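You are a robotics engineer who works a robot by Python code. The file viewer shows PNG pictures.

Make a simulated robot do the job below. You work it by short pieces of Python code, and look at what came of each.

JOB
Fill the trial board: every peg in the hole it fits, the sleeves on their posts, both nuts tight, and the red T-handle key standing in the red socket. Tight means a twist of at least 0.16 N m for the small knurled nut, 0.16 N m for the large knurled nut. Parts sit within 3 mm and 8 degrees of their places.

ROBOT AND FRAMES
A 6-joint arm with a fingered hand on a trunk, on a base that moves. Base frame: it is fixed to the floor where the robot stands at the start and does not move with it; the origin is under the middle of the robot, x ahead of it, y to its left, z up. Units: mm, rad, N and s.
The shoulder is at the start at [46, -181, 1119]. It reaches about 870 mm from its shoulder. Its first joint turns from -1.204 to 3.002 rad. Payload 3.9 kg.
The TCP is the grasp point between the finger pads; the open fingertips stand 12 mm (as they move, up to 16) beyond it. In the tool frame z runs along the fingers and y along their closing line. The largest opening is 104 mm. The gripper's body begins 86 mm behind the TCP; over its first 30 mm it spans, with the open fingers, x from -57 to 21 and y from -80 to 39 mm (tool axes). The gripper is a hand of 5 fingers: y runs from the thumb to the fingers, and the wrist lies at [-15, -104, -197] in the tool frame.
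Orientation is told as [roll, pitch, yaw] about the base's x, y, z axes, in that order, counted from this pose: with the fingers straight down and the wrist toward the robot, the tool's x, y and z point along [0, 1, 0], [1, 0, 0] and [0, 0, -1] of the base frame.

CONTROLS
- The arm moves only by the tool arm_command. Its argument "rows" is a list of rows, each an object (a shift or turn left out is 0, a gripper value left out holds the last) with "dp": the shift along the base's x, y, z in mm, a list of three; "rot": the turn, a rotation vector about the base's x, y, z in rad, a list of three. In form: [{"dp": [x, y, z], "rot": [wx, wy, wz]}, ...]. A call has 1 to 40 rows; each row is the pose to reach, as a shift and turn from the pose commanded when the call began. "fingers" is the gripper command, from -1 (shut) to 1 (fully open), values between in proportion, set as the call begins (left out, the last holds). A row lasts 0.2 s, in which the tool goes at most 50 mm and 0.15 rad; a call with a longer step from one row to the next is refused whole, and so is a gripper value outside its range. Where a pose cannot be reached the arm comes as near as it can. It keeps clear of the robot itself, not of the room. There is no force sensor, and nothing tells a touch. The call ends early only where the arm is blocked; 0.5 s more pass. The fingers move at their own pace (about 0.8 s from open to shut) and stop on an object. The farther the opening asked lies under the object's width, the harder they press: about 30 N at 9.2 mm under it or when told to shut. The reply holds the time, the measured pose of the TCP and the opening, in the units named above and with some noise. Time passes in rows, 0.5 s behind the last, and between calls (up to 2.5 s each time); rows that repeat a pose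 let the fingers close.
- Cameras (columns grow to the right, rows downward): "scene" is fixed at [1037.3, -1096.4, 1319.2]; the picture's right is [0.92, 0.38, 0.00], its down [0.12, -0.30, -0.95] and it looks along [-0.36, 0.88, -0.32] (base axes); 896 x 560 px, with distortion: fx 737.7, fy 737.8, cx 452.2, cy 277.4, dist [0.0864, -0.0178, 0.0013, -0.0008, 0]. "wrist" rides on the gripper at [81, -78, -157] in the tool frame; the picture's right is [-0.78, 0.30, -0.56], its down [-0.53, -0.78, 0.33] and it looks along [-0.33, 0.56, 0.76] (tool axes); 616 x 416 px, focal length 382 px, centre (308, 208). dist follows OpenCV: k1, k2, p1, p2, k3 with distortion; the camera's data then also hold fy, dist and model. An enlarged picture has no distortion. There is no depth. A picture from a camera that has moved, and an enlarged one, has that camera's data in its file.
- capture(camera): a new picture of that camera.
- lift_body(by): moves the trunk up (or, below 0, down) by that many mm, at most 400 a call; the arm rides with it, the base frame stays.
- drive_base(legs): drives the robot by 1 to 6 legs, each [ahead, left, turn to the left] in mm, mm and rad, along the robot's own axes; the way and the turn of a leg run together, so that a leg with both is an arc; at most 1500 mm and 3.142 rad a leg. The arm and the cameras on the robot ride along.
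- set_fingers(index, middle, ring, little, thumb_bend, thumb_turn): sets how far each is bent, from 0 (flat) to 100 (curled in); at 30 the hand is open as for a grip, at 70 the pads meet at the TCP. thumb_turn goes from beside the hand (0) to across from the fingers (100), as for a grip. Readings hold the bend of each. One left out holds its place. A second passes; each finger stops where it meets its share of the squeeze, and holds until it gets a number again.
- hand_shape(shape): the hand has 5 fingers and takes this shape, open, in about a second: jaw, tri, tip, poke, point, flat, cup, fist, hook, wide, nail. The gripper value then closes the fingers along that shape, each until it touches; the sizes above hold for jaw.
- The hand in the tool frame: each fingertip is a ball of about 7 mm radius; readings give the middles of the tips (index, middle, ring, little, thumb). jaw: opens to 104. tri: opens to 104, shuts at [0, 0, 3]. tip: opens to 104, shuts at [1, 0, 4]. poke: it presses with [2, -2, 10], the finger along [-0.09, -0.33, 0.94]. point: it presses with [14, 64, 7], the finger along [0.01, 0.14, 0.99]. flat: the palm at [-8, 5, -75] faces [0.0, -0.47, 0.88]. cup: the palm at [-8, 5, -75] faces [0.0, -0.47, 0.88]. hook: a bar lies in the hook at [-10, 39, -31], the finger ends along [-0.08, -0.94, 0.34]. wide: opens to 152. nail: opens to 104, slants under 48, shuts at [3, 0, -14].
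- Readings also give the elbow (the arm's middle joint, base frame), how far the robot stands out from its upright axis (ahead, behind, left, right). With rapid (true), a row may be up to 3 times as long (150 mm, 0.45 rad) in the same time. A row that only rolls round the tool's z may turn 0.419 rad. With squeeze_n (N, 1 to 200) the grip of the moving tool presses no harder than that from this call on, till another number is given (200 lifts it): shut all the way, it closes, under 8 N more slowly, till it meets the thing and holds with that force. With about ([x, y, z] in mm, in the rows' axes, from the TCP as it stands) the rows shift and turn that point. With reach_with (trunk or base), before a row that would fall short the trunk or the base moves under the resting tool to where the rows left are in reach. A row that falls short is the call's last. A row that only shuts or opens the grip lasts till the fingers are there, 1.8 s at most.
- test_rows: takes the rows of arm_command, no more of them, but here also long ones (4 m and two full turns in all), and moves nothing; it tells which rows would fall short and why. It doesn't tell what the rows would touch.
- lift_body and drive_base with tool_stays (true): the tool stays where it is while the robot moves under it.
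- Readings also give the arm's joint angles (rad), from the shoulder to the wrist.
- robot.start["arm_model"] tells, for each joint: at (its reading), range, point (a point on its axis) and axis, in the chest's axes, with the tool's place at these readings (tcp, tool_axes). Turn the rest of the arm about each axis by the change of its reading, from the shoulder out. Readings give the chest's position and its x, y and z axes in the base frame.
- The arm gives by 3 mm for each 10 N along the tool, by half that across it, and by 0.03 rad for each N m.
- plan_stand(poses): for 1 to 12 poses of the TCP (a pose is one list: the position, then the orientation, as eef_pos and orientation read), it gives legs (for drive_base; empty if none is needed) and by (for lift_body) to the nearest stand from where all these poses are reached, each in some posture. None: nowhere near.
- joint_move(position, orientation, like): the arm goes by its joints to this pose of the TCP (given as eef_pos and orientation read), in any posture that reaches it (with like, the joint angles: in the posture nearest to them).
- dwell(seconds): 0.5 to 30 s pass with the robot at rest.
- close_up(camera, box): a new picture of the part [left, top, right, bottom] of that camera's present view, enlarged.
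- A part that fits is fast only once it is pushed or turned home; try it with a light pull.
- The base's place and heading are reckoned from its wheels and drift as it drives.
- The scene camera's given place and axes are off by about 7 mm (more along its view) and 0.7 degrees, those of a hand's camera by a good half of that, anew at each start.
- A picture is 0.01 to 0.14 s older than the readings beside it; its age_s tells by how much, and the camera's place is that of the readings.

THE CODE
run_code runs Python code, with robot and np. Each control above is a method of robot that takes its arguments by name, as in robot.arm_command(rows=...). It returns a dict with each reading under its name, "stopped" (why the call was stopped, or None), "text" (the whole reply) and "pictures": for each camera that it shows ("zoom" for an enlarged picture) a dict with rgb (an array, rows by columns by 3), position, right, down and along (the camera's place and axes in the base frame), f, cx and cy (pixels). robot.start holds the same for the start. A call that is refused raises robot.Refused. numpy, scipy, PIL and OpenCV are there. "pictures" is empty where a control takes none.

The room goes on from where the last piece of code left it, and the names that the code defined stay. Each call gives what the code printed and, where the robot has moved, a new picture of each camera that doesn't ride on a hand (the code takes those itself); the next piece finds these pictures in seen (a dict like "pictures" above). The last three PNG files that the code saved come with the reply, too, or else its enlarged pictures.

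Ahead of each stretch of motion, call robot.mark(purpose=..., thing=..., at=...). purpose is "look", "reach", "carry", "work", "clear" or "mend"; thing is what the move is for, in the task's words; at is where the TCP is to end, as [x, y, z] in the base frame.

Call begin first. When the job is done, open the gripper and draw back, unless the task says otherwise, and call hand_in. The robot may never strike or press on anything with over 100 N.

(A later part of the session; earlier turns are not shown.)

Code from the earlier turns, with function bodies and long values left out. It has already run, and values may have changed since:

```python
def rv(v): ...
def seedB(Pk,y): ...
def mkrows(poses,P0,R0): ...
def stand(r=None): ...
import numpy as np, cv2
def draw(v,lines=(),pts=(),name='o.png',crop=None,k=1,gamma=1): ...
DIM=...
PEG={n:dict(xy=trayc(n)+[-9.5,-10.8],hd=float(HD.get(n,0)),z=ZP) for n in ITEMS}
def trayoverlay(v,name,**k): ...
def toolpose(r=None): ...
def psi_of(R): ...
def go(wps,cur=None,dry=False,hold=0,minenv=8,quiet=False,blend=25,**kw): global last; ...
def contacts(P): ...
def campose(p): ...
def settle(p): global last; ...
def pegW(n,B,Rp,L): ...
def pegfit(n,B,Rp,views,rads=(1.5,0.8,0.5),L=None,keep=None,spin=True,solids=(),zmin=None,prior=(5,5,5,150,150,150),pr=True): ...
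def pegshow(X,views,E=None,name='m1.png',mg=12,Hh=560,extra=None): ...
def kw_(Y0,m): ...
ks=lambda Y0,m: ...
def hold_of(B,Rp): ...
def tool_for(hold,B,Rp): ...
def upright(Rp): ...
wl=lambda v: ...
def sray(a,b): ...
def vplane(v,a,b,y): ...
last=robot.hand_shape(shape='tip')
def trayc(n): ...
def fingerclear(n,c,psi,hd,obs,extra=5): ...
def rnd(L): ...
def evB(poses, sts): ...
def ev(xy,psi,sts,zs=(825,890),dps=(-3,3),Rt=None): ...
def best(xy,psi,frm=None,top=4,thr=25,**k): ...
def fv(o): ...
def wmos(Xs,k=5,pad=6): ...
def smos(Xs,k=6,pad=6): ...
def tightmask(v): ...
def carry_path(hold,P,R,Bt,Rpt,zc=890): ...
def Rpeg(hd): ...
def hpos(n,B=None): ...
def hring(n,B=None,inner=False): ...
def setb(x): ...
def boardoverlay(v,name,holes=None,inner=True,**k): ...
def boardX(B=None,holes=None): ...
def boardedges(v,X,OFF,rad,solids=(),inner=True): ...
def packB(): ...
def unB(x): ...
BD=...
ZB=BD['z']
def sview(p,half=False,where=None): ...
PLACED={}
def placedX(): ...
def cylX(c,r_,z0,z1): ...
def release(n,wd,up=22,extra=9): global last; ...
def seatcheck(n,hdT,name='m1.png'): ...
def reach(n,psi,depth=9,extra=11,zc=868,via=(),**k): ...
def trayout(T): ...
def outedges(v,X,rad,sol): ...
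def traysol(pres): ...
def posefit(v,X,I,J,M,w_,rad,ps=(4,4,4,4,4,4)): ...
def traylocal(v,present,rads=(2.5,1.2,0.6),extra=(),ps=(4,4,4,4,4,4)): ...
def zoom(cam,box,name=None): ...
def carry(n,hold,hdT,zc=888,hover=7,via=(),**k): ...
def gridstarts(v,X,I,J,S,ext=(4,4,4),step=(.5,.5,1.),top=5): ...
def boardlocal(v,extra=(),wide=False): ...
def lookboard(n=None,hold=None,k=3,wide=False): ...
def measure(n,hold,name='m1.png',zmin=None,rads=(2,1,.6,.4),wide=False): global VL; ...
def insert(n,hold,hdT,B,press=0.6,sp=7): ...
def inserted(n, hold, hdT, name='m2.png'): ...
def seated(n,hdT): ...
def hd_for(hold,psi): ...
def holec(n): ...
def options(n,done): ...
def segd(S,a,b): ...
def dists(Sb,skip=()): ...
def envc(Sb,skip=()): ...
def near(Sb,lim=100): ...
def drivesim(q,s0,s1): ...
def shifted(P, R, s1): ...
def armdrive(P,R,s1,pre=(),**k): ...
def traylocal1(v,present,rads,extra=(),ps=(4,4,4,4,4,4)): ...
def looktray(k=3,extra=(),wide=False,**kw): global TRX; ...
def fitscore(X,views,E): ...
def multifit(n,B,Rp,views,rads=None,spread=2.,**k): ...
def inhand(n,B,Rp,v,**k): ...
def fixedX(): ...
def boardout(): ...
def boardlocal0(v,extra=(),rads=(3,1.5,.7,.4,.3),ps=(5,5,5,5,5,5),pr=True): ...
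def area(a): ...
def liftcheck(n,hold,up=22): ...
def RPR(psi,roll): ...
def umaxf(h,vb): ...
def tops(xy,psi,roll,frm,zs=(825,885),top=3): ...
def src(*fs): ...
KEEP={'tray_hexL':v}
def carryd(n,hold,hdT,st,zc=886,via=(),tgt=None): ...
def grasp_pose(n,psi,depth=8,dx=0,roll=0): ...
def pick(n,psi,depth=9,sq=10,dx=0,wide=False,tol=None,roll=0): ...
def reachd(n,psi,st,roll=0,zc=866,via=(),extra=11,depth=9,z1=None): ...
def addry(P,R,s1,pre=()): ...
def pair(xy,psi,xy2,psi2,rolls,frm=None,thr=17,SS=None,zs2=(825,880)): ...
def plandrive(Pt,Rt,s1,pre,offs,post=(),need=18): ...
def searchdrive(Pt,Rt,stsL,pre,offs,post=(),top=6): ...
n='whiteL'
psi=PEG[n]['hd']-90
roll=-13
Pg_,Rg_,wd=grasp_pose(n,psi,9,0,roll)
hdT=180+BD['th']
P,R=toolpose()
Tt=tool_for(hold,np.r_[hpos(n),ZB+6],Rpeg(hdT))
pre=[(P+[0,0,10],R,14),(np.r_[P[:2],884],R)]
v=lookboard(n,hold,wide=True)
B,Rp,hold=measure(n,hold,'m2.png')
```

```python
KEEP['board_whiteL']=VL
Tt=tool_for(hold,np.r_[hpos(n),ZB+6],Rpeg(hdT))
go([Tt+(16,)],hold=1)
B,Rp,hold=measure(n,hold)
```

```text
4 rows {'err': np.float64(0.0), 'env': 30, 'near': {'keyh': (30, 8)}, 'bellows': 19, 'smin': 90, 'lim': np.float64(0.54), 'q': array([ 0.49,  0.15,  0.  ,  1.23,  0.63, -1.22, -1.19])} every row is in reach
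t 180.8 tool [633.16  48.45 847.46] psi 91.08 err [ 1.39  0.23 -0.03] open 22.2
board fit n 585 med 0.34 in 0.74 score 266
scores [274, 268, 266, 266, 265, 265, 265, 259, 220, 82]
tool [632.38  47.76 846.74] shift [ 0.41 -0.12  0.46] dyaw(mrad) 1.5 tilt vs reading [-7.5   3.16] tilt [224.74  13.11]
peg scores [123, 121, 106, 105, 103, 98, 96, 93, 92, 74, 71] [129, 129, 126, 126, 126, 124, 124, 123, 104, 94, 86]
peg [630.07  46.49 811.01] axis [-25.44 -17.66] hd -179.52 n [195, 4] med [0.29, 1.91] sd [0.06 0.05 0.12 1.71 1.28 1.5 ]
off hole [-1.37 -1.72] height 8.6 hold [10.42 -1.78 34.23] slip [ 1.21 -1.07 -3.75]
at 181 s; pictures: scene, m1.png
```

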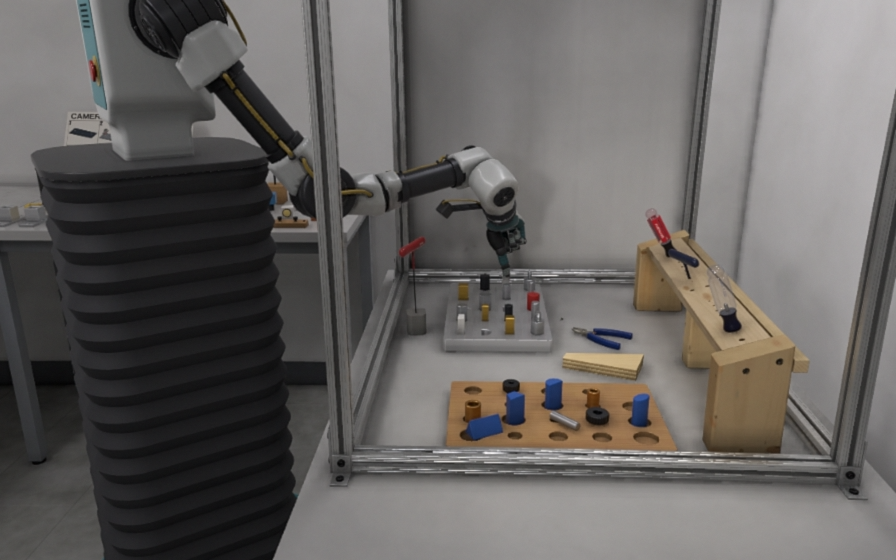

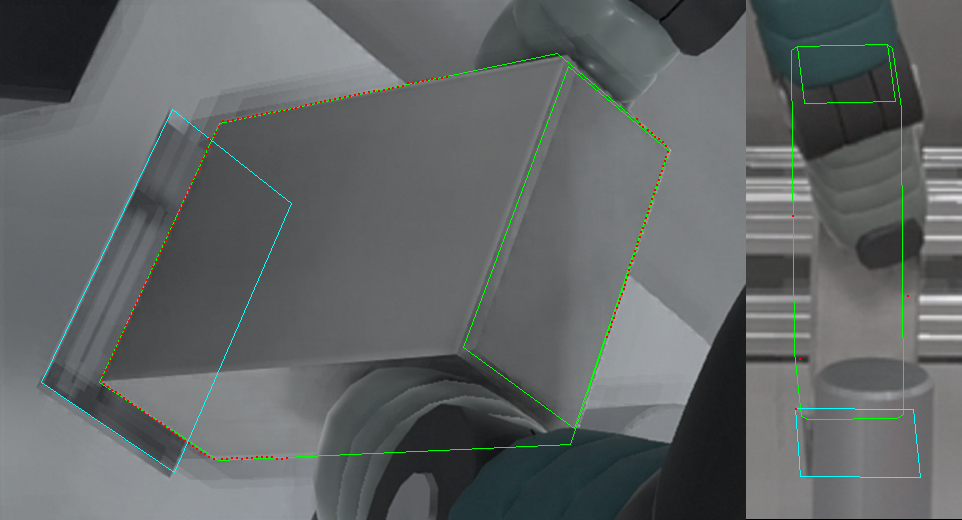

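```python
P,R=toolpose();h0=(np.array([9.22,-0.71,37.98]),R.T@Rpeg(hdT));v=VL
X=pegW(n,P+R@h0[0],R@h0[1],46);vw=wmos(X,5,9);vw.C,vw.A=v.C.copy(),v.A.copy();tightmask(vw);vs=smos(X,6)
B,Rp,X,E=pegfit(n,P+R@h0[0],R@h0[1],[vw,vs],rads=(1.2,.8,.5,.4),keep=[None,lambda Y0,m:(Y0[:,2]<26)&(Y0[:,2]>9)],prior=(2,2,.3,30,30,30))
pegshow(X,[vw,vs],E,'m1.png',Hh=600,mg=6,extra=lambda v_:[(v_.pr(np.r_[hring(n),hring(n)[:1]]),'cyan')]);print(B[:2]-hpos(n),B[2]-ZB,hold_of(B,Rp)[0])
```

```text
peg [631.56  47.29 808.29] axis [-0.15 26.72] hd 178.96 n [191, 20] med [0.37, 0.46] sd [0.05 0.03 0.09 1.82 1.01 1.68]
[ 0.11 -0.92] 5.887466537814703 [ 9.59 -1.06 37.23]
at 181 s; pictures: m1.png
```

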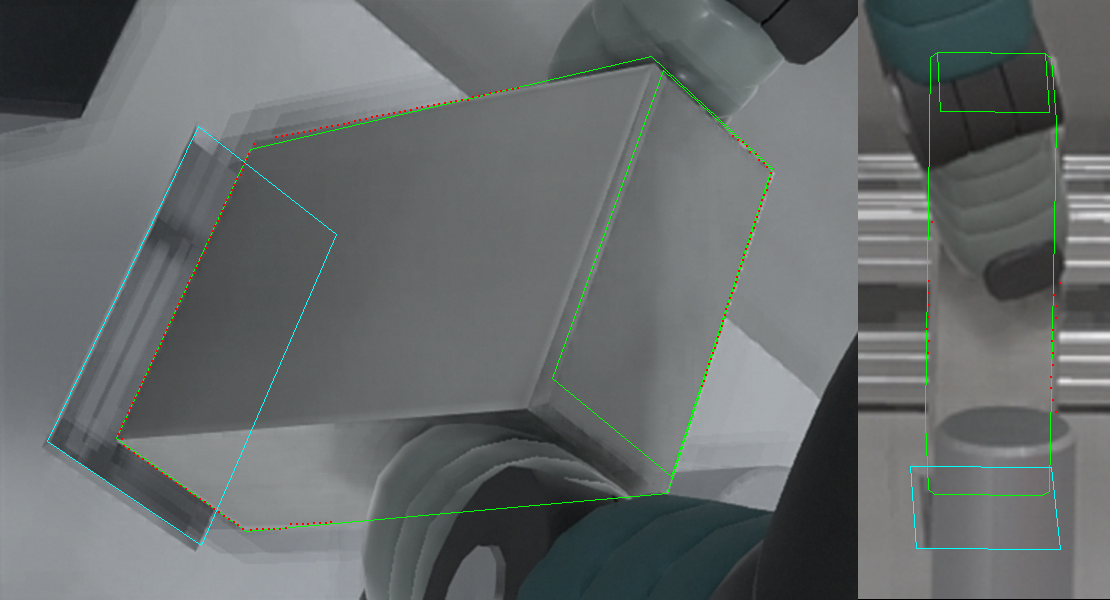

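```python
for d in ([14,26],[14,26.5],[14,27],[13.5,27],[13,27],[14,28],[13,28],[12,28]):
    DIM[n]=d
    B,Rp,X,E=pegfit(n,P+R@h0[0],R@h0[1],[vw,vs],rads=(1.2,.8,.5,.4),keep=[None,lambda Y0,m:(Y0[:,2]<26)&(Y0[:,2]>9)],prior=(2,2,.3,30,30,30));print(d,B[:2]-hpos(n),B[2]-ZB,round(fitscore(X,[vw,vs],E)))
DIM[n]=[14,27]
B,Rp,X,E=pegfit(n,P+R@h0[0],R@h0[1],[vw,vs],rads=(1.2,.8,.5,.4),keep=[None,lambda Y0,m:(Y0[:,2]<26)&(Y0[:,2]>9)],prior=(2,2,.3,30,30,30))
pegshow(X,[vw,vs],E,'m1.png',Hh=600,mg=6,extra=lambda v_:[(v_.pr(np.r_[hring(n),hring(n)[:1]]),'cyan')])
```

```text
peg [631.56  47.29 808.29] axis [-0.15 26.72] hd 178.96 n [191, 20] med [0.37, 0.46] sd [0.05 0.03 0.09 1.82 1.01 1.68]
[14, 26] [ 0.11 -0.92] 5.887466537814703 109
peg [631.59  47.65 808.24] axis [-0.47  4.39] hd 179.76 n [194, 19] med [0.26, 0.89] sd [0.04 0.03 0.08 1.47 0.99 1.42]
[14, 26.5] [ 0.14 -0.57] 5.834743893043537 147
peg [632.55  48.46 806.55] axis [13.95 10.64] hd 179.41 n [195, 21] med [0.2, 0.83] sd [0.04 0.03 0.07 1.34 0.9  1.36]
[14, 27] [1.1  0.24] 4.148218900555889 157
peg [632.03  48.25 806.9 ] axis [26.4  22.31] hd 179.01 n [192, 22] med [0.21, 0.46] sd [0.03 0.03 0.06 1.62 0.86 1.46]
[13.5, 27] [0.59 0.03] 4.49253084076372 151
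peg [631.38  47.9  807.52] axis [35.97 32.54] hd 178.61 n [186, 22] med [0.23, 0.64] sd [0.04 0.03 0.07 1.77 0.94 1.55]
[13, 27] [-0.07 -0.32] 5.112361144705233 137
peg [631.77  47.12 807.93] axis [2.16 4.49] hd 179.8 n [180, 18] med [0.25, 0.59] sd [0.04 0.04 0.08 1.43 0.99 1.46]
[14, 28] [ 0.33 -1.1 ] 5.521109148033929 130
peg [631.69  47.73 806.94] axis [41.92 38.36] hd 178.26 n [176, 21] med [0.2, 0.53] sd [0.04 0.04 0.08 1.84 1.   1.59]
[13, 28] [ 0.24 -0.48] 4.535021562612997 130
peg [630.41  47.12 808.13] axis [60.81 55.74] hd 177.5 n [181, 17] med [0.23, 1.02] sd [0.04 0.04 0.08 1.82 0.96 1.57]
[12, 28] [-1.03 -1.09] 5.720349000428314 127
peg [632.55  48.46 806.55] axis [13.95 10.64] hd 179.41 n [195, 21] med [0.2, 0.83] sd [0.04 0.03 0.07 1.34 0.9  1.36]
at 181 s; pictures: m1.png
```

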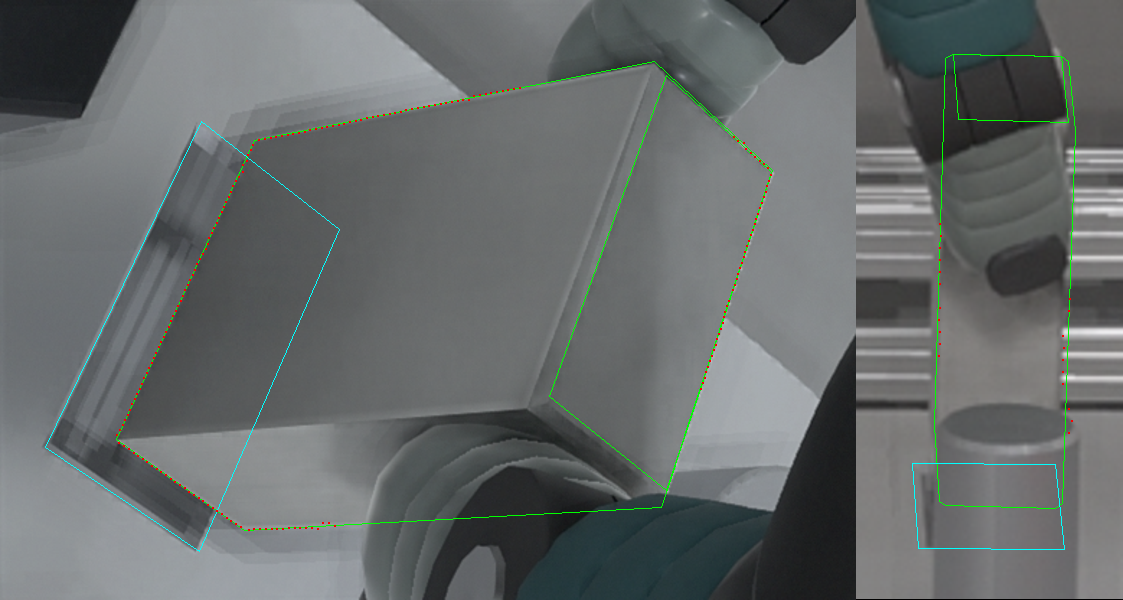

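```python
DIM[n]=[14,26.7]
B=np.r_[hpos(n)+[.5,-.2],ZB+5.2];Rp=rv(np.array([-.006,.004,0]))@Rpeg(179.6);hold=hold_of(B,Rp);print(hold[0])
insert(n,hold,hdT,B,press=1.0);inserted(n,hold,hdT)
pair(PEG['oval']['xy'],-52.2,hpos('oval'),0,(10,5,0,-5))
```

```text
[ 9.35 -0.36 38.  ]
t 182.1 tool [634.98  50.04 825.92] psi 91.8 err [3.25 2.32 1.38] open 21.7
board fit n 659 med 0.37 in 0.69 score 299
scores [300, 299, 298, 298, 298, 298, 297, 296, 92, 69]
tool [631.57  47.81 825.46] shift [ 0.31 -2.12 -1.05] dyaw(mrad) -0.9 tilt vs reading [-4.65  0.85] tilt [225.35  26.41]
tool says foot at [-0.38  0.2 ] -16.07 ; picture says foot depth -16.06 n 75
roll 10 pick [ 80 -80  40] 18 max 45 place [ 60 -80  45] 1 max 1 cost 0.29
roll 5 pick [  80 -120   40] 23 max 37 place [ 40 -80  45] 8 max 8 cost 0.41
roll 0 pick [  80 -120   45] 18 max 26 place [ 60 -80  50] 17 max 17 cost 0.41
roll -5 pick [  80 -140   50] 15 max 15 place [  40 -120   55] 21 max 27 cost 0.51
at 182 s; pictures: scene, m2.png
```

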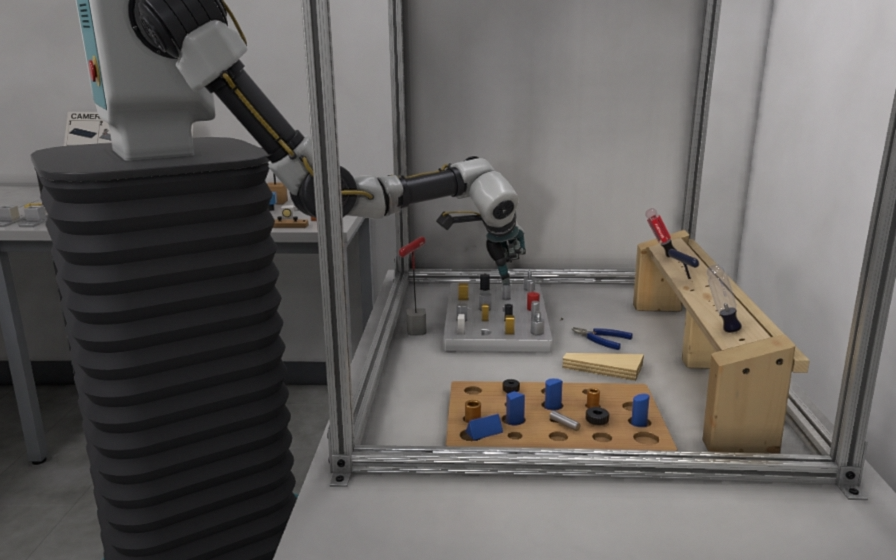

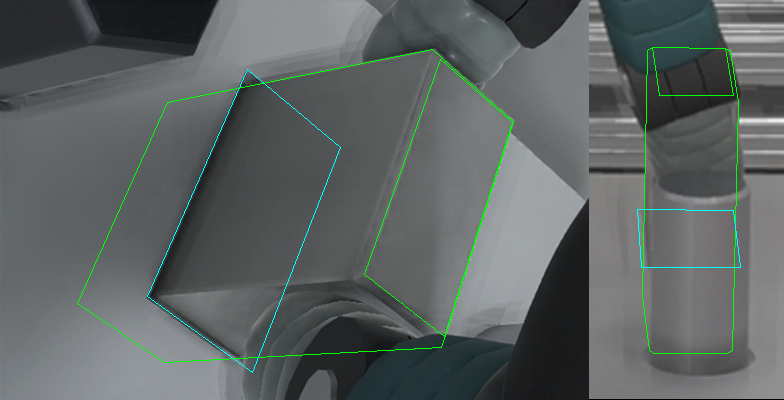

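```python
n='oval';psi=PEG[n]['hd']-180;roll=0
Pg_,Rg_,wd=grasp_pose(n,psi,7.5,0,roll);P,R=toolpose();print(Pg_,wd)
res=searchdrive(np.r_[Pg_[:2],860],Rg_,[(80,-120,45),(95,-110,42),(105,-100,40),(100,-90,42),(120,-80,35)],[(np.r_[P[:2],874],R)],[(du,dv,10) for du,dv in ((0,0),(-20,0),(-30,30))],post=[(Pg_,Rg_)],top=8)
sts=[(u,v,h) for u in(40,60,80) for v in(-80,-60,-40,-20) for h in(42,46,50)]
print([(s,round(a)) for s,a in zip(sts,ev(hpos('oval'),0,sts,zs=(830,880)))])
```

```text
[ 801.62 -478.44  826.89] 16.0
(120, -80, 35) (0, 0, 10) score 26 | arm 26 20 60 0.55 0.0 | drive (30, {}, 50, 366) [ 697. -497.  870.] | post 30 137 56 0.82 0.0
(105, -100, 40) (0, 0, 10) score 25 | arm 25 20 54 0.55 0.0 | drive (30, {}, 50, 385) [ 676. -535.  870.] | post 30 147 53 0.84 0.0
(120, -80, 35) (-20, 0, 10) score 25 | arm 25 20 61 0.55 0.0 | drive (50, {}, 70, 353) [ 677. -496.  870.] | post 30 137 56 0.82 0.0
(80, -120, 45) (0, 0, 10) score 24 | arm 24 20 48 0.55 0.0 | drive (30, {}, 50, 412) [ 662. -576.  870.] | post 30 155 45 0.76 0.0
(95, -110, 42) (0, 0, 10) score 24 | arm 24 20 52 0.55 0.0 | drive (30, {}, 50, 394) [ 671. -549.  870.] | post 30 150 51 0.82 0.0
(100, -90, 42) (0, 0, 10) score 24 | arm 24 20 49 0.55 0.0 | drive (30, {}, 50, 406) [ 663. -568.  870.] | post 30 155 49 0.82 0.0
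(120, -80, 35) (-30, 30, 10) score 24 | arm 24 20 65 0.55 0.0 | drive (60, {}, 80, 324) [ 668. -466.  870.] | post 30 137 56 0.81 0.0
(95, -110, 42) (-20, 0, 10) score 23 | arm 23 20 51 0.55 0.0 | drive (31, {}, 70, 381) [ 651. -546.  870.] | post 30 150 51 0.82 0.0
[((40, -80, 42), -19), ((40, -80, 46), 6), ((40, -80, 50), 19), ((40, -60, 42), -5), ((40, -60, 46), 17), ((40, -60, 50), 19), ((40, -40, 42), 11), ((40, -40, 46), 19), ((40, -40, 50), 19), ((40, -20, 42), 19), ((40, -20, 46), 19), ((40, -20, 50), 19), ((60, -80, 42), -32), ((60, -80, 46), -6), ((60, -80, 50), 16), ((60, -60, 42), -17), ((60, -60, 46), 9), ((60, -60, 50), 19), ((60, -40, 42), 0), ((60, -40, 46), 19), ((60, -40, 50), 19), ((60, -20, 42), 14), ((60, -20, 46), 19), ((60, -20, 50), 19), ((80, -80, 42), -47), ((80, -80, 46), -20), ((80, -80, 50), 6), ((80, -60, 42), -30), ((80, -60, 46), -4), ((80, -60, 50), 18), ((80, -40, 42), -14), ((80, -40, 46), 12), ((80, -40, 50), 19), ((80, -20, 42), 4), ((80, -20, 46), 19), ((80, -20, 50), 19)]
at 182 s; pictures: none, as the robot has not moved
```

```python
release('whiteL',26,extra=8);PLACED['whiteL']=hdT
wd=reachd(n,psi,(97,-103,42),roll=0,zc=868,z1=864,depth=7.5)
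v=looktray(wide=True);trayoverlay(v,'m1.png',k=0.6)
seated('whiteL',PLACED['whiteL'])
```

```text
t 183.4 open 35.0 [56.0, 94.0, 97.0, 98.0, 56.0, 100.0] [[-0.4, 25.2, 3.4], [-9.7, -3.8, -48.1], [0.8, -25.5, 3.3]] None
23 rows {'err': np.float64(0.0), 'env': 25, 'near': {'keyh': (25, 8), 'keys': (38, 8)}, 'bellows': 21, 'smin': 52, 'lim': np.float64(0.55), 'q': array([-0.04,  0.95,  0.  ,  1.05,  0.35, -1.09,  1.48])} every row is in reach
drive (30, {}, 50, 400, array([[ 669., -556.,  864.],
       [ 802., -478.,  864.]]))
t 188.6 tool [ 670.17 -555.76  862.37] psi -60.71 err [ 0.86  0.51 -1.63] open 24.5
stand [  96.58 -100.8    41.9 ] t 190.2
tray fit (213, np.float64(0.25), np.float64(0.86)) [126, 126, 126, 126, 102, 101, 76, 64, 60]
tool [ 801.45 -477.3   861.2 ] shift [ 0.45  3.25 -0.11] dyaw(mrad) 1.4 tilt vs reading [0.6  1.88] tilt [-3.32  1.35]
whiteL top above board 30.18
at 190 s; pictures: scene, m1.png, m3.png
```

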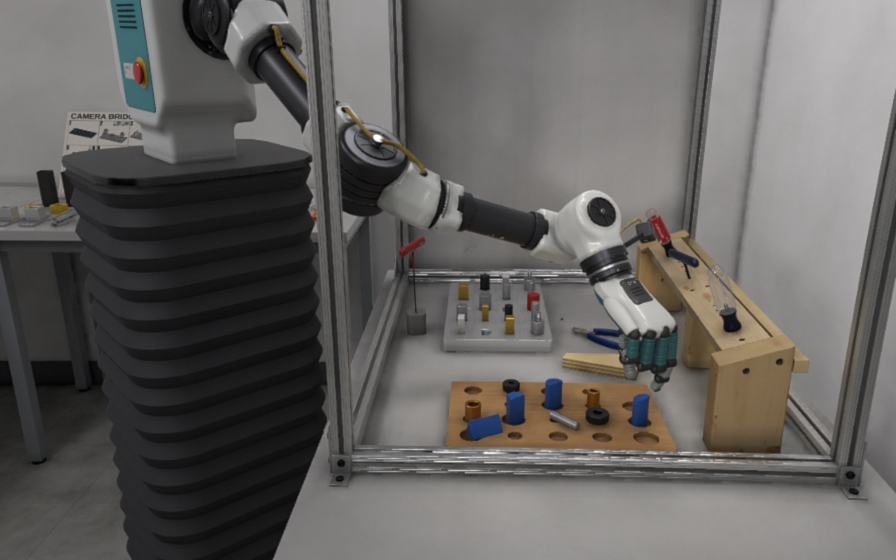

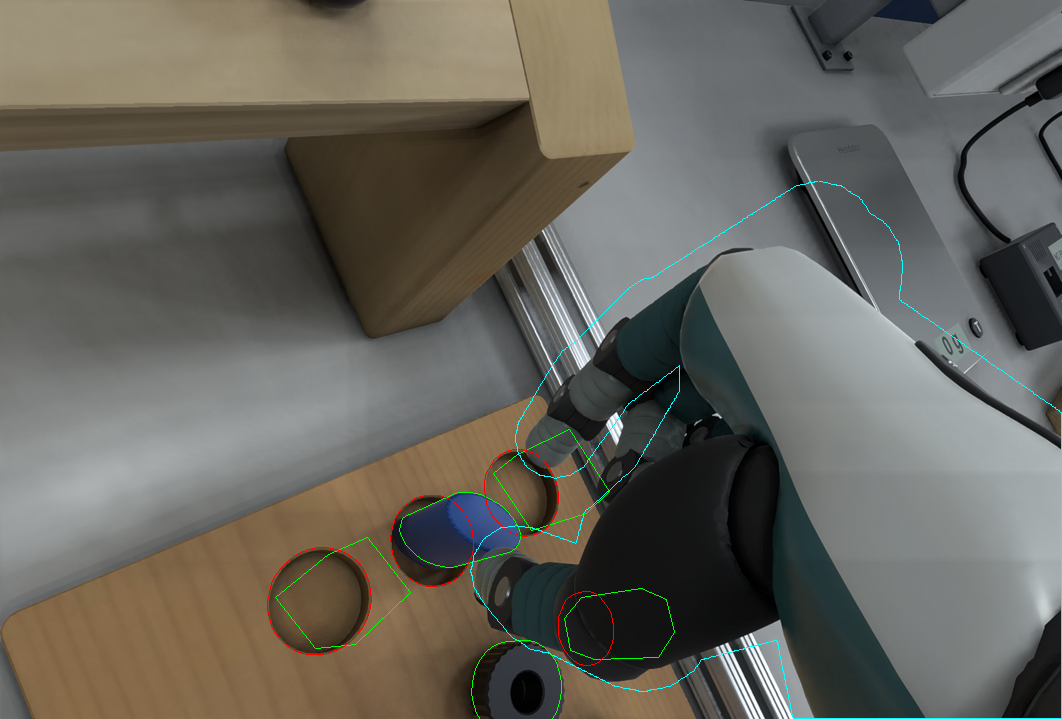

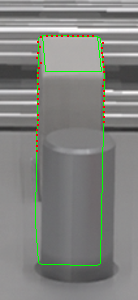

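```python
hold=pick(n,psi,depth=7.5,sq=10,tol=1.3)
```

```text
tray fit (213, np.float64(0.27), np.float64(0.86)) [126, 126, 125]
tool [ 801.44 -477.3   861.2 ] shift [-0.  0. -0.] dyaw(mrad) -0.0 tilt vs reading [0.56 1.86] tilt [-3.29  1.31]
peg moved by [0.08 0.09] 0.43 n 57
t 192.1 tool [ 801.14 -476.87  828.16] psi -51.81 err [-0.56  1.48  1.27] open 24.5
tray fit (185, np.float64(0.34), np.float64(0.92)) [106, 82, 80]
tool [ 800.35 -477.76  828.06] shift [-1.31  0.06 -0.41] dyaw(mrad) -2.3 tilt vs reading [-1.04  0.19] tilt [-2.37  0.1 ]
grasp error in tool axes [0.71 1.3  1.17]
t 193.4 open 10.2 [65.0, 96.0, 98.0, 99.0, 66.0, 100.0] [[0.9, 11.2, 3.8], [-8.6, -3.0, -52.6], [-0.7, -13.8, 3.1]] None
hold [ 1.04 -0.6  42.67]
at 193 s; pictures: scene, m2.png
```

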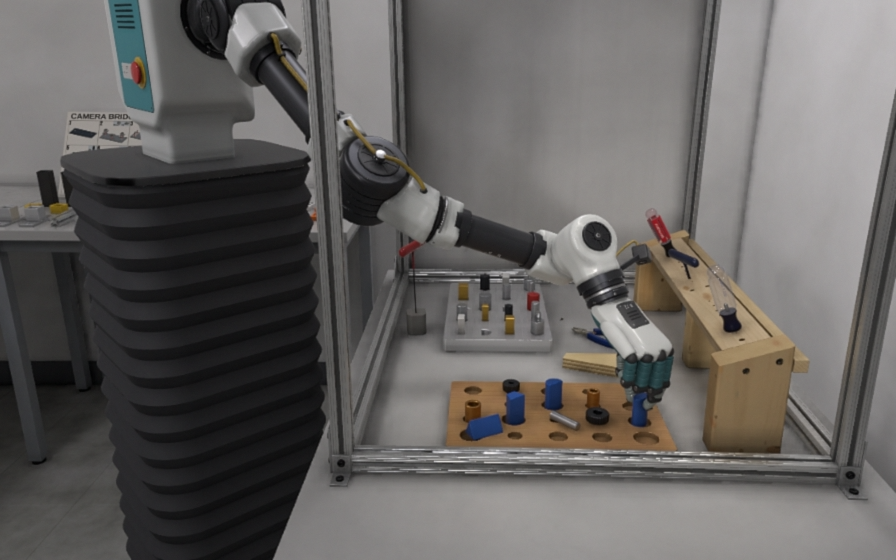

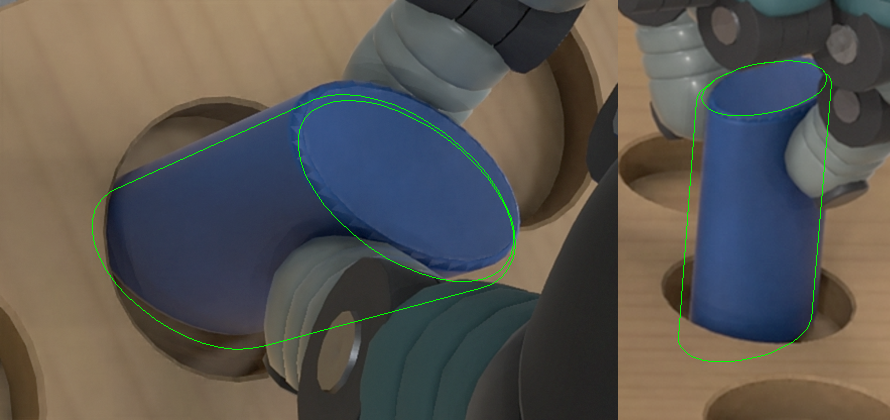

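```python
hdT=180+BD['th'];hold=(hold[0]+[0,1.3,0],hold[1]);P,R=toolpose()
Tt=tool_for(hold,np.r_[hpos(n),ZB+6],Rpeg(hdT));print(Tt[0],psi_of(Tt[1]))
pre=[(P+[0,0,10],R,14),(np.r_[P[:2],888],R)]
res=searchdrive(np.r_[Tt[0][:2],882],Tt[1],[(70,-50,49),(55,-55,48),(70,-30,48)],pre,[(du,dv,dz,dp) for du in(0,25) for dv in(0,) for dz in (6,) for dp in (0,)],post=[Tt,(Tt[0]-[0,0,20],Tt[1])],top=10)
```

```text
[587.59 -10.57 851.07] -0.19902668208801136
(70, -50, 49) (0, 0, 6, 0) score 21 | arm 22 27 41 0.53 0.0 | drive (28, {'keyh': (28, 3)}, 156, 84) [ 614. -122.  888.] | post 21 18 86 0.56 0.0
(70, -30, 48) (25, 0, 6, 0) score 21 | arm 24 49 43 0.57 0.0 | drive (21, {'keyh': (21, 3)}, 156, 105) [ 637. -136.  888.] | post 21 26 81 0.54 0.0
(70, -50, 49) (25, 0, 6, 0) score 18 | arm 19 39 44 0.58 0.0 | drive (18, {'keyh': (18, 3)}, 156, 106) [ 639. -125.  888.] | post 21 18 84 0.57 0.0
(55, -55, 48) (0, 0, 6, 0) score 18 | arm 18 25 44 0.57 0.0 | drive (19, {'keyh': (19, 3)}, 156, 88) [ 630. -110.  888.] | post 21 17 89 0.61 0.0
(70, -30, 48) (0, 0, 6, 0) score 17 | arm 17 37 39 0.5 0.0 | drive (32, {}, 156, 82) [ 612. -133.  888.] | post 21 26 82 0.53 0.0
(55, -55, 48) (25, 0, 6, 0) score 13 | arm 13 36 47 0.59 0.0 | drive (13, {'keyh': (13, 3), 'keys': (30, 3)}, 156, 109) [ 655. -112.  888.] | post 21 17 88 0.59 0.0
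at 193 s; pictures: none, as the robot has not moved
```

```python
carryd(n,hold,hdT,(70,-48,49),zc=888)
v=lookboard(n,hold,wide=True);boardoverlay(v,'m1.png',k=.6)
B,Rp,hold=measure(n,hold,'m2.png')
```

```text
13 rows {'err': np.float64(0.0), 'env': 22, 'near': {'postR': (22, 0), 'rack': (37, 11), 'tools': (33, 8), 'keyh': (30, 3)}, 'bellows': 28, 'smin': 41, 'lim': np.float64(0.53), 'q': array([-0.15,  0.26,  0.  ,  1.98, -0.26, -1.44,  0.93])} every row is in reach
drive (30, {'keyh': (30, 3)}, 156, 83, array([[ 612., -124.,  888.],
       [ 588.,  -11.,  888.]]))
t 197.2 tool [ 611.58 -122.88  888.15] psi -7.42 err [-0.88  1.03  0.15] open 7.9
stand [ 68.49 -49.6   48.73] t 198.8
board fit n 618 med 0.24 in 0.84 score 331
scores [331, 331, 331, 331, 331, 331, 330, 330, 330, 330, 330, 330, 330, 330, 330, 319]
tool [583.93  -9.26 888.41] shift [-1.9  -0.4   0.97] dyaw(mrad) 4.4 tilt vs reading [-3.44  1.02] tilt [-2.22  1.83]
board fit n 618 med 0.24 in 0.84 score 330
scores [330, 330, 330, 329, 329, 329, 329, 328, 328, 328]
tool [583.93  -9.26 888.41] shift [-0. -0.  0.] dyaw(mrad) 0.0 tilt vs reading [-3.39  1.02] tilt [-2.22  1.88]
peg scores [136, 134, 133, 125, 123, 64, 60, 59, 59, 58, 55] [137, 137, 136, 135, 134, 128, 125, 125, 125, 125, 124]
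peg [583.31  -6.39 846.32] axis [13.22 -6.91] hd 177.55 n [135, 46] med [0.14, 0.51] sd [0.02 0.02 0.06 0.91 0.73 2.05]
off hole [-4.89  3.17] height 43.91 hold [ 2.64 -0.58 42.11] slip [ 1.6  -1.28 -0.56]
at 199 s; pictures: scene, m1.png, m2.png
```

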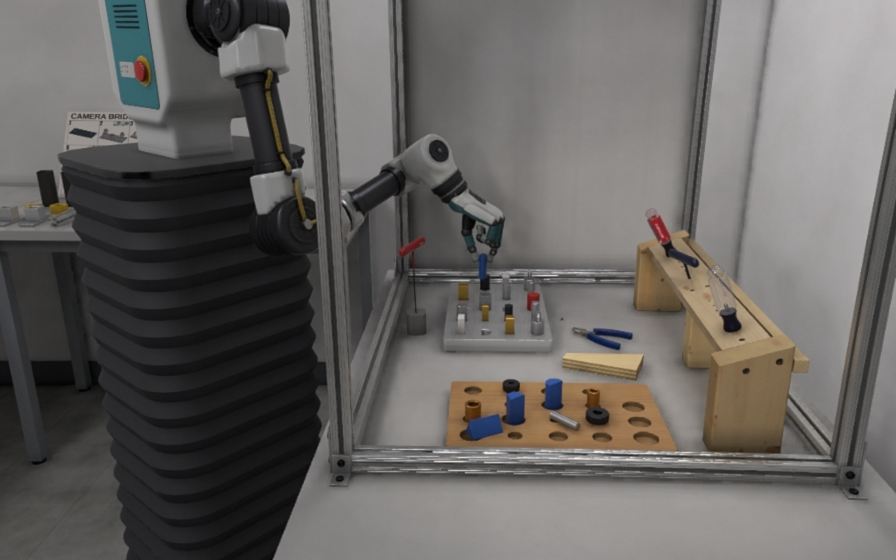

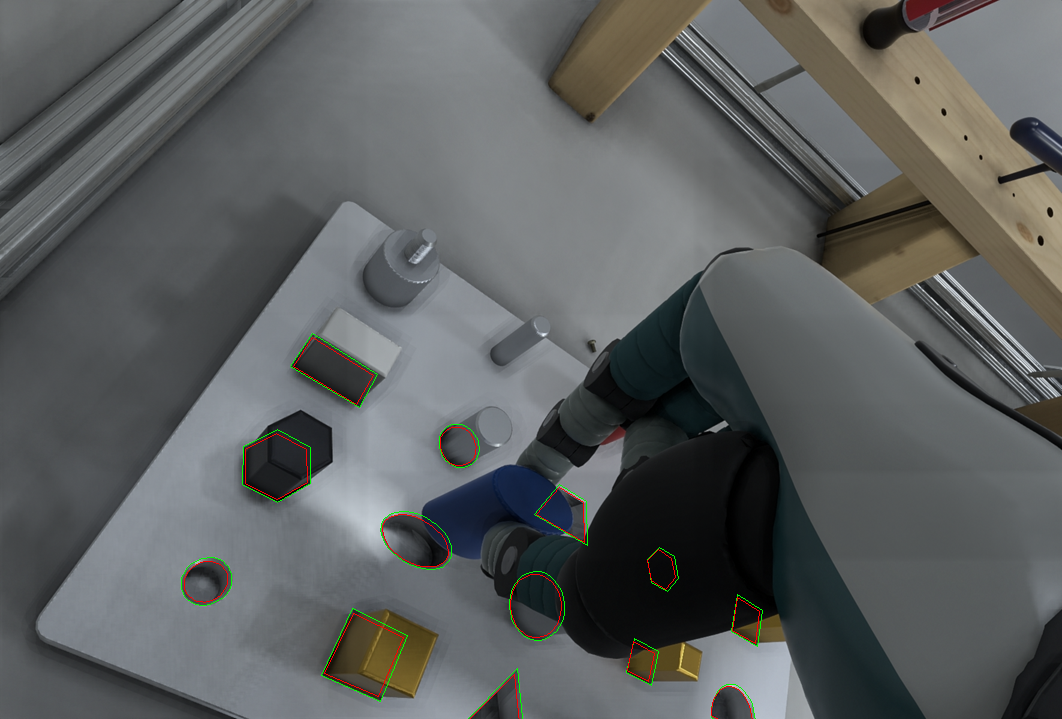

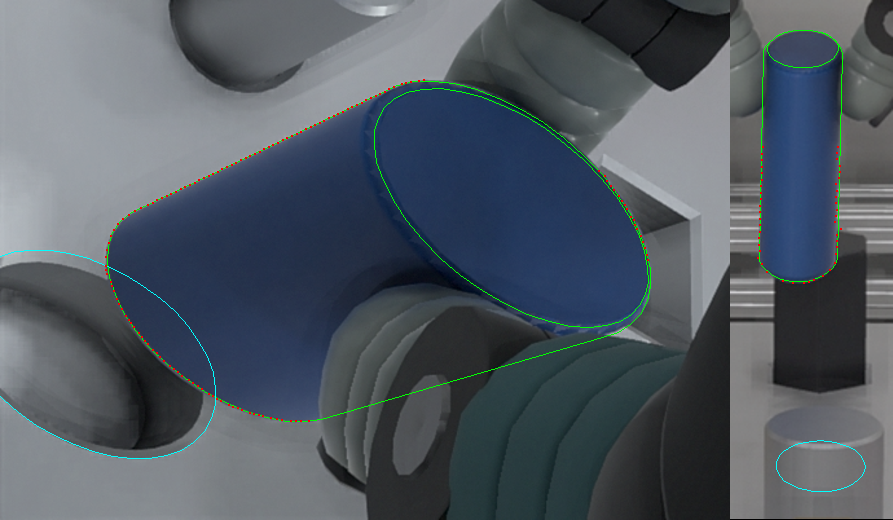

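```python
KEEP['board_oval']=VL
print(last['fingertips'],last['bend'],last['opening'])
P,R=toolpose()
Xs=np.array([P+[a,0,b] for a in(-55,55) for b in(-50,45)]);vs=smos(Xs,6)
L_=[]
for du in (-33,-8,8,35):
    L_.append((vs.pr(np.array([[B[0]+du,B[1],B[2]+20],[B[0]+du,B[1],B[2]+70]])),'red'))
for dz in (46,40):
    L_.append((vs.pr(np.array([[B[0]-50,B[1],B[2]+dz],[B[0]+50,B[1],B[2]+dz]])),'yellow'))
draw(vs,L_,name='m1.png',k=1.4,gamma=.7);
```

```text
[[0.8, 11.4, 5.2], [-9.3, -2.9, -57.5], [-24.5, -4.2, -64.2], [-36.3, -7.4, -69.3], [0.8, -14.2, 2.6]] [64.0, 99.0, 100.0, 100.0, 66.0, 100.0] 7.8
at 199 s; pictures: m1.png
```

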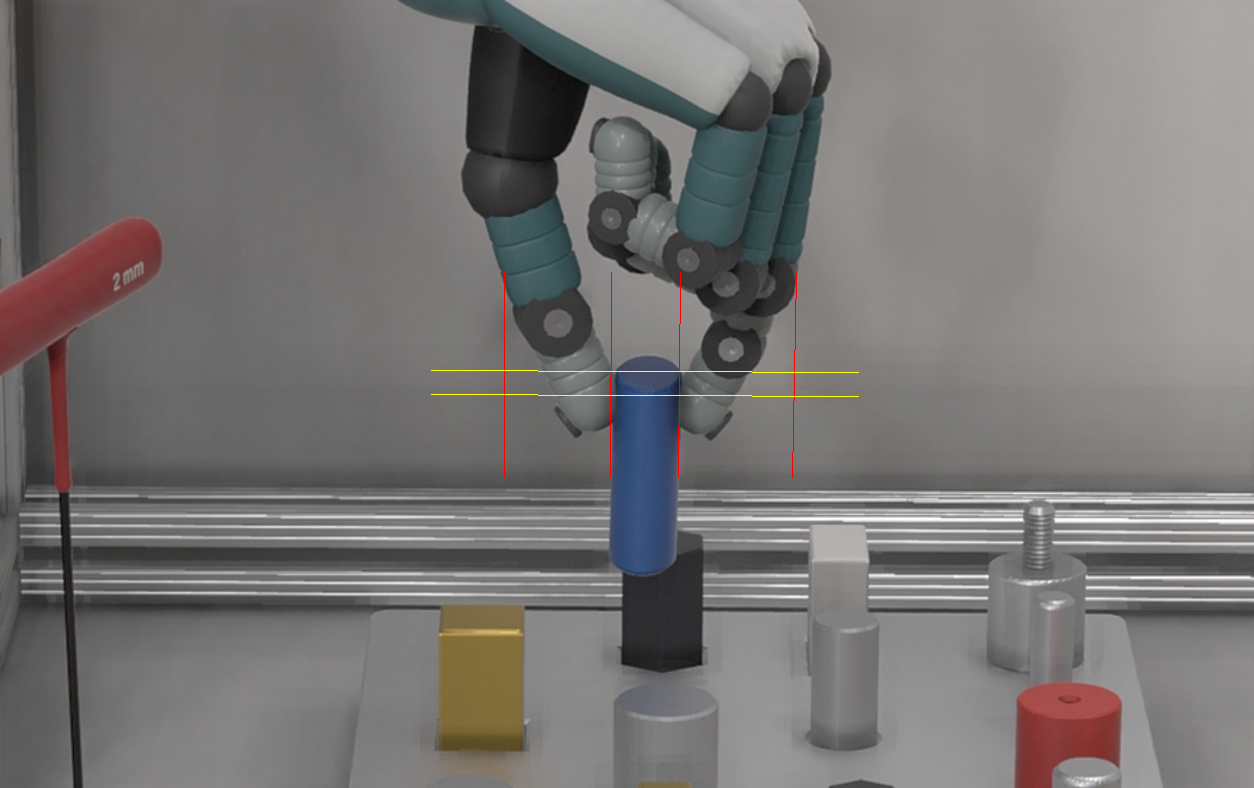

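```python
Tt=tool_for(hold,np.r_[hpos(n),ZB+6],Rpeg(hdT))
go([(Tt[0]+[0,0,26],Tt[1],20),Tt+(14,)],hold=1)
B,Rp,hold=measure(n,hold)
```

```text
4 rows {'err': np.float64(0.0), 'env': 28, 'near': {'keyh': (28, 9)}, 'bellows': 23, 'smin': 87, 'lim': np.float64(0.57), 'q': array([-0.16,  0.23,  0.  ,  1.87, -0.29, -1.28,  0.93])} every row is in reach
t 200.1 tool [589.21 -12.8  851.32] psi 1.94 err [ 0.84 -0.67  0.81] open 9.6
board fit n 617 med 0.32 in 0.8 score 288
scores [293, 291, 291, 291, 290, 290, 290, 289, 288, 286]
tool [589.08 -13.58 850.11] shift [ 0.94 -0.17 -1.31] dyaw(mrad) 0.1 tilt vs reading [-2.39  1.06] tilt [ 8.84 -4.7 ]
peg scores [116, 114, 113, 113, 112, 111, 94, 80, 74, 51, 28] [125, 121, 116, 113, 113, 113, 112, 112, 112, 110, 86]
peg [589.82 -11.5  807.13] axis [-8.84 -2.61] hd -179.49 n [132, 23] med [0.09, 0.82] sd [0.04 0.04 0.12 1.13 1.04 2.34]
off hole [ 1.62 -1.93] height 4.73 hold [ 2.17  0.39 42.98] slip [-0.47  0.97  0.87]
at 200 s; pictures: scene, m1.png
```

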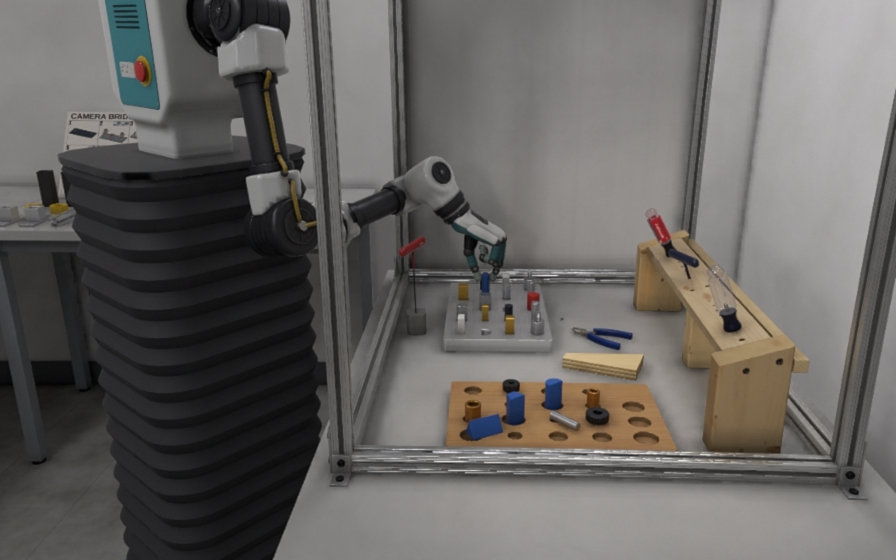

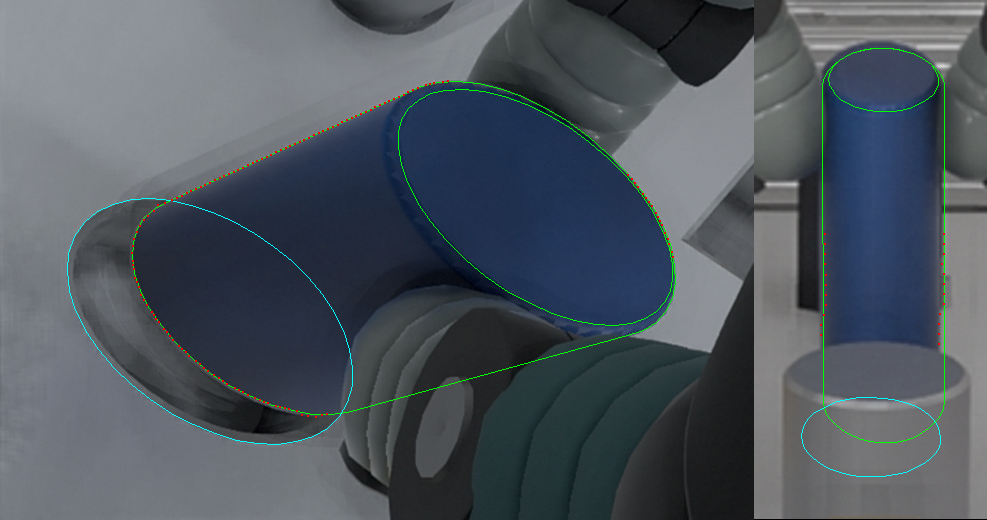

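```python
hold=(np.array([2.54,0.04,42.08]),hold[1]);P,R=toolpose();B=P+R@hold[0];print(B[:2]-hpos(n),B[2]-ZB)
insert(n,hold,hdT,B,press=1.0);inserted(n,hold,hdT)
```

```text
[ 1.25 -1.57] 5.618824885949266
t 201.5 tool [590.13 -11.05 826.12] psi 1.43 err [ 1.96  0.85 -1.38] open 10.0
board fit n 618 med 0.32 in 0.81 score 304
scores [306, 305, 305, 304, 304, 304, 304, 303, 302, 291]
tool [588.64 -12.   828.16] shift [ 0.53 -1.08  0.65] dyaw(mrad) -0.7 tilt vs reading [-3.16  1.69] tilt [ 0.17 -3.71]
tool says foot at [0.5  0.08] -16.32 ; picture says foot depth -15.91 n 55
at 201 s; pictures: scene, m2.png
```

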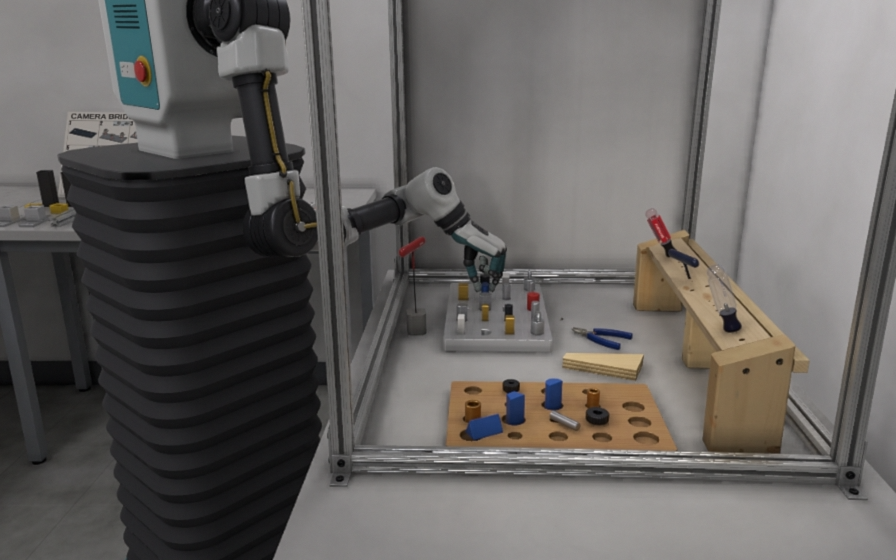

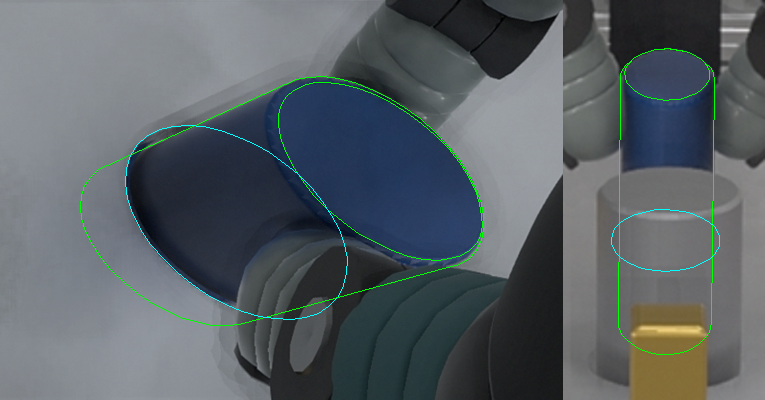

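```python
S4=np.array([(u,v,h) for u in(20,50,80,110,138) for v in range(-460,201,30) for h in range(-10,101,10) if u<=umaxf(h,v)]);print(len(S4))
for m in ('trap','D'):
    print(m,hpos(m))
    for d in (0,180):
        print(' pick psi',PEG[m]['hd']-d,'place',d)
        pair(PEG[m]['xy'],PEG[m]['hd']-d,hpos(m),d,(20,10,0,-10,-20,-30),SS=S4)
```

```text
1260
trap [630.95 -67.72]
 pick psi 125.64193738553688 place 0
roll 20 pick [ 110 -190   50] 1 max 2 place [ 20 140   0] 24 max 26 cost 1.83
roll 10 pick [ 138 -460   50] 6 max 6 place [ 20 140 -10] 21 max 27 cost 3.6
roll 0 pick [ 110 -460   50] 19 max 22 place [ 20 140  10] 19 max 28 cost 3.57
roll -10 pick [  50 -430   50] 20 max 40 place [ 50 110  20] 22 max 31 cost 3.22
roll -20 pick [  80 -370   40] 23 max 45 place [20 50 30] 22 max 41 cost 2.58
roll -30 pick [ 138 -310   30] 21 max 38 place [ 20 -10  40] 22 max 49 cost 2.03
 pick psi -54.35806261446312 place 180
roll 20 pick [  20 -160   30] 32 max 65 place [138 -70  70] 20 max 22 cost 1.52
roll 10 pick [  20 -160   30] 40 max 73 place [80 20 60] 18 max 30 cost 1.24
roll 0 pick [ 20 -10  30] 28 max 69 place [ 80 110  50] 18 max 33 cost 0.95
roll -10 pick [  20 -130   40] 19 max 68 place [  50 -100   60] 18 max 41 cost 0.83
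roll -20 pick [  20 -100   40] 26 max 64 place [ 80 -70  50] 17 max 47 cost 0.47
roll -30 pick [ 20 -70  40] 19 max 63 place [  80 -100   50] 25 max 47 cost 0.46
D [ 589.38 -183.47]
 pick psi 126.88941464037117 place 0
roll 20 pick [ 138 -250   50] 5 max 6 place [ 20 -10  10] 19 max 34 cost 1.73
roll 10 pick [ 110 -250   50] 4 max 4 place [20 80  0] 22 max 28 cost 1.99
roll 0 pick [ 110 -220   50] 0 max 0 place [ 20 110   0] 13 max 13 cost 1.91
roll -10 pick [ 138 -460   50] 3 max 3 place [ 20 110   0] -2 max -2 cost 3.48
roll -20 pick [ 138 -460   50] 26 max 26 place [ 50 200 -10] -5 max -5 cost 3.82
roll -30 pick [ 138 -430   40] 18 max 30 place [ 50 200 -10] -17 max -17 cost 3.62
 pick psi -53.11058535962883 place 180
roll 20 pick [  20 -160   30] 63 max 65 place [ 110 -190   70] 20 max 27 cost 1.52
roll 10 pick [  20 -100   40] 24 max 72 place [  50 -100   60] 19 max 31 cost 0.76
roll 0 pick [ 20 -70  40] 26 max 70 place [ 50 -10  50] 18 max 40 cost 0.46
roll -10 pick [ 20 -70  40] 30 max 65 place [  50 -100   50] 24 max 41 cost 0.46
roll -20 pick [ 80 -40  40] 22 max 60 place [ 80 -40  40] 17 max 41 cost 0.18
roll -30 pick [  50 -100   50] 18 max 53 place [  50 -100   50] 22 max 40 cost 0.14
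at 201 s; pictures: none, as the robot has not moved
```

```python
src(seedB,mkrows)
def pathposes(xy,psi,xy2,psi2,roll,k=7):
    ps=[(np.r_[xy,825],RPR(psi,roll))]+[(np.r_[np.array(xy)+(np.array(xy2)-xy)*f,884],RPR(psi+(psi2-psi)*f,roll)) for f in np.linspace(0,1,k)]+[(np.r_[xy2,825],RPR(psi2,roll))]
    return ps
S5=np.array([(u,v,h) for u in(20,40,60,80,100,120,138) for v in range(-180,61,20) for h in range(25,71,5) if u<=umaxf(h,v)]);print(len(S5))
for m in ('D','trap'):
  for roll in (0,-10,-20,-30):
    ps=pathposes(PEG[m]['xy'],PEG[m]['hd']-180,hpos(m),180,roll);sc,q=evB(ps*len(S5),[s for s in S5 for _ in ps]);sc=sc.reshape(len(S5),-1)
    o=np.argsort(-sc.min(1))[:2]
    for i in o: print(m,roll,S5[i],sc[i].round())
    i=np.argmax(sc[:,[0,1,-2,-1]].min(1));print('   ends',S5[i],sc[i].round())
```

```text
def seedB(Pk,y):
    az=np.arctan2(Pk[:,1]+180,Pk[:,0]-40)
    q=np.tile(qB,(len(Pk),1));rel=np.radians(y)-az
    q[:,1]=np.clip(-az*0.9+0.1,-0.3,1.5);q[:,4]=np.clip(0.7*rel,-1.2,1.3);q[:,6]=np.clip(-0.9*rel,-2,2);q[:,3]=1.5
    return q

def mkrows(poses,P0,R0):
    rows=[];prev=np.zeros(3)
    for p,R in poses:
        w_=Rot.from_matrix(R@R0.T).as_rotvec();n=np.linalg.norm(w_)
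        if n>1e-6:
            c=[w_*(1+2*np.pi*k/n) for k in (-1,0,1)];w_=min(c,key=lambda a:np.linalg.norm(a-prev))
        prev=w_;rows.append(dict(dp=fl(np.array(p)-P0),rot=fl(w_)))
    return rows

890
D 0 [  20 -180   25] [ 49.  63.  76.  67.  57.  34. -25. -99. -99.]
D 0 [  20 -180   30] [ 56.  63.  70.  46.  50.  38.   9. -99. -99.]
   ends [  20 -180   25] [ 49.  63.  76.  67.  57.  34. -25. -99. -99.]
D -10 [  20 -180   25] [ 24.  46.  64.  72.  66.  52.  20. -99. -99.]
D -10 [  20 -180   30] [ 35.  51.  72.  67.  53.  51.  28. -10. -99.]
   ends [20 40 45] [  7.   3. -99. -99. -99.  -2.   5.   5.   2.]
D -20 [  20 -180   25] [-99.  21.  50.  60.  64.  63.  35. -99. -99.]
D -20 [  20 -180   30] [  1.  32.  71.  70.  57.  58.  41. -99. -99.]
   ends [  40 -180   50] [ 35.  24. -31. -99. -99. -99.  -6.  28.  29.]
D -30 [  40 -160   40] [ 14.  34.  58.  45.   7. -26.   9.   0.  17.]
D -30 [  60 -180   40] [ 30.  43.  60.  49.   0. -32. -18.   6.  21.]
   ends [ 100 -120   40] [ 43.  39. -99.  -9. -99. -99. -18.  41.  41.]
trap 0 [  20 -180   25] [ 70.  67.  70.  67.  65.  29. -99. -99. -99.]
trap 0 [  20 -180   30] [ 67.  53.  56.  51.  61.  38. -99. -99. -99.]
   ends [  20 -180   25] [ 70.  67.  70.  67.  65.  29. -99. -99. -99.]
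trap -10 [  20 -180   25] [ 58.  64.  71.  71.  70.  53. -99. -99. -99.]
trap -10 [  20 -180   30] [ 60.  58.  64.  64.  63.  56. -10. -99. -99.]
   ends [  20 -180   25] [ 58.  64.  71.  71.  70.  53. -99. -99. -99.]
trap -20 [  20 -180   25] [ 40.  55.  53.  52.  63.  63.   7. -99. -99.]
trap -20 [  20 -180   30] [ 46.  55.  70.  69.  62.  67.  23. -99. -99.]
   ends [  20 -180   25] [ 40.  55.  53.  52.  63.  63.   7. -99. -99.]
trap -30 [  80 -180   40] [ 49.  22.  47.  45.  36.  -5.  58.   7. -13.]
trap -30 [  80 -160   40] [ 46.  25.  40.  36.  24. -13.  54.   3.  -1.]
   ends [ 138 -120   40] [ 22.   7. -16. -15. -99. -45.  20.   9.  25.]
at 201 s; pictures: none, as the robot has not moved
```

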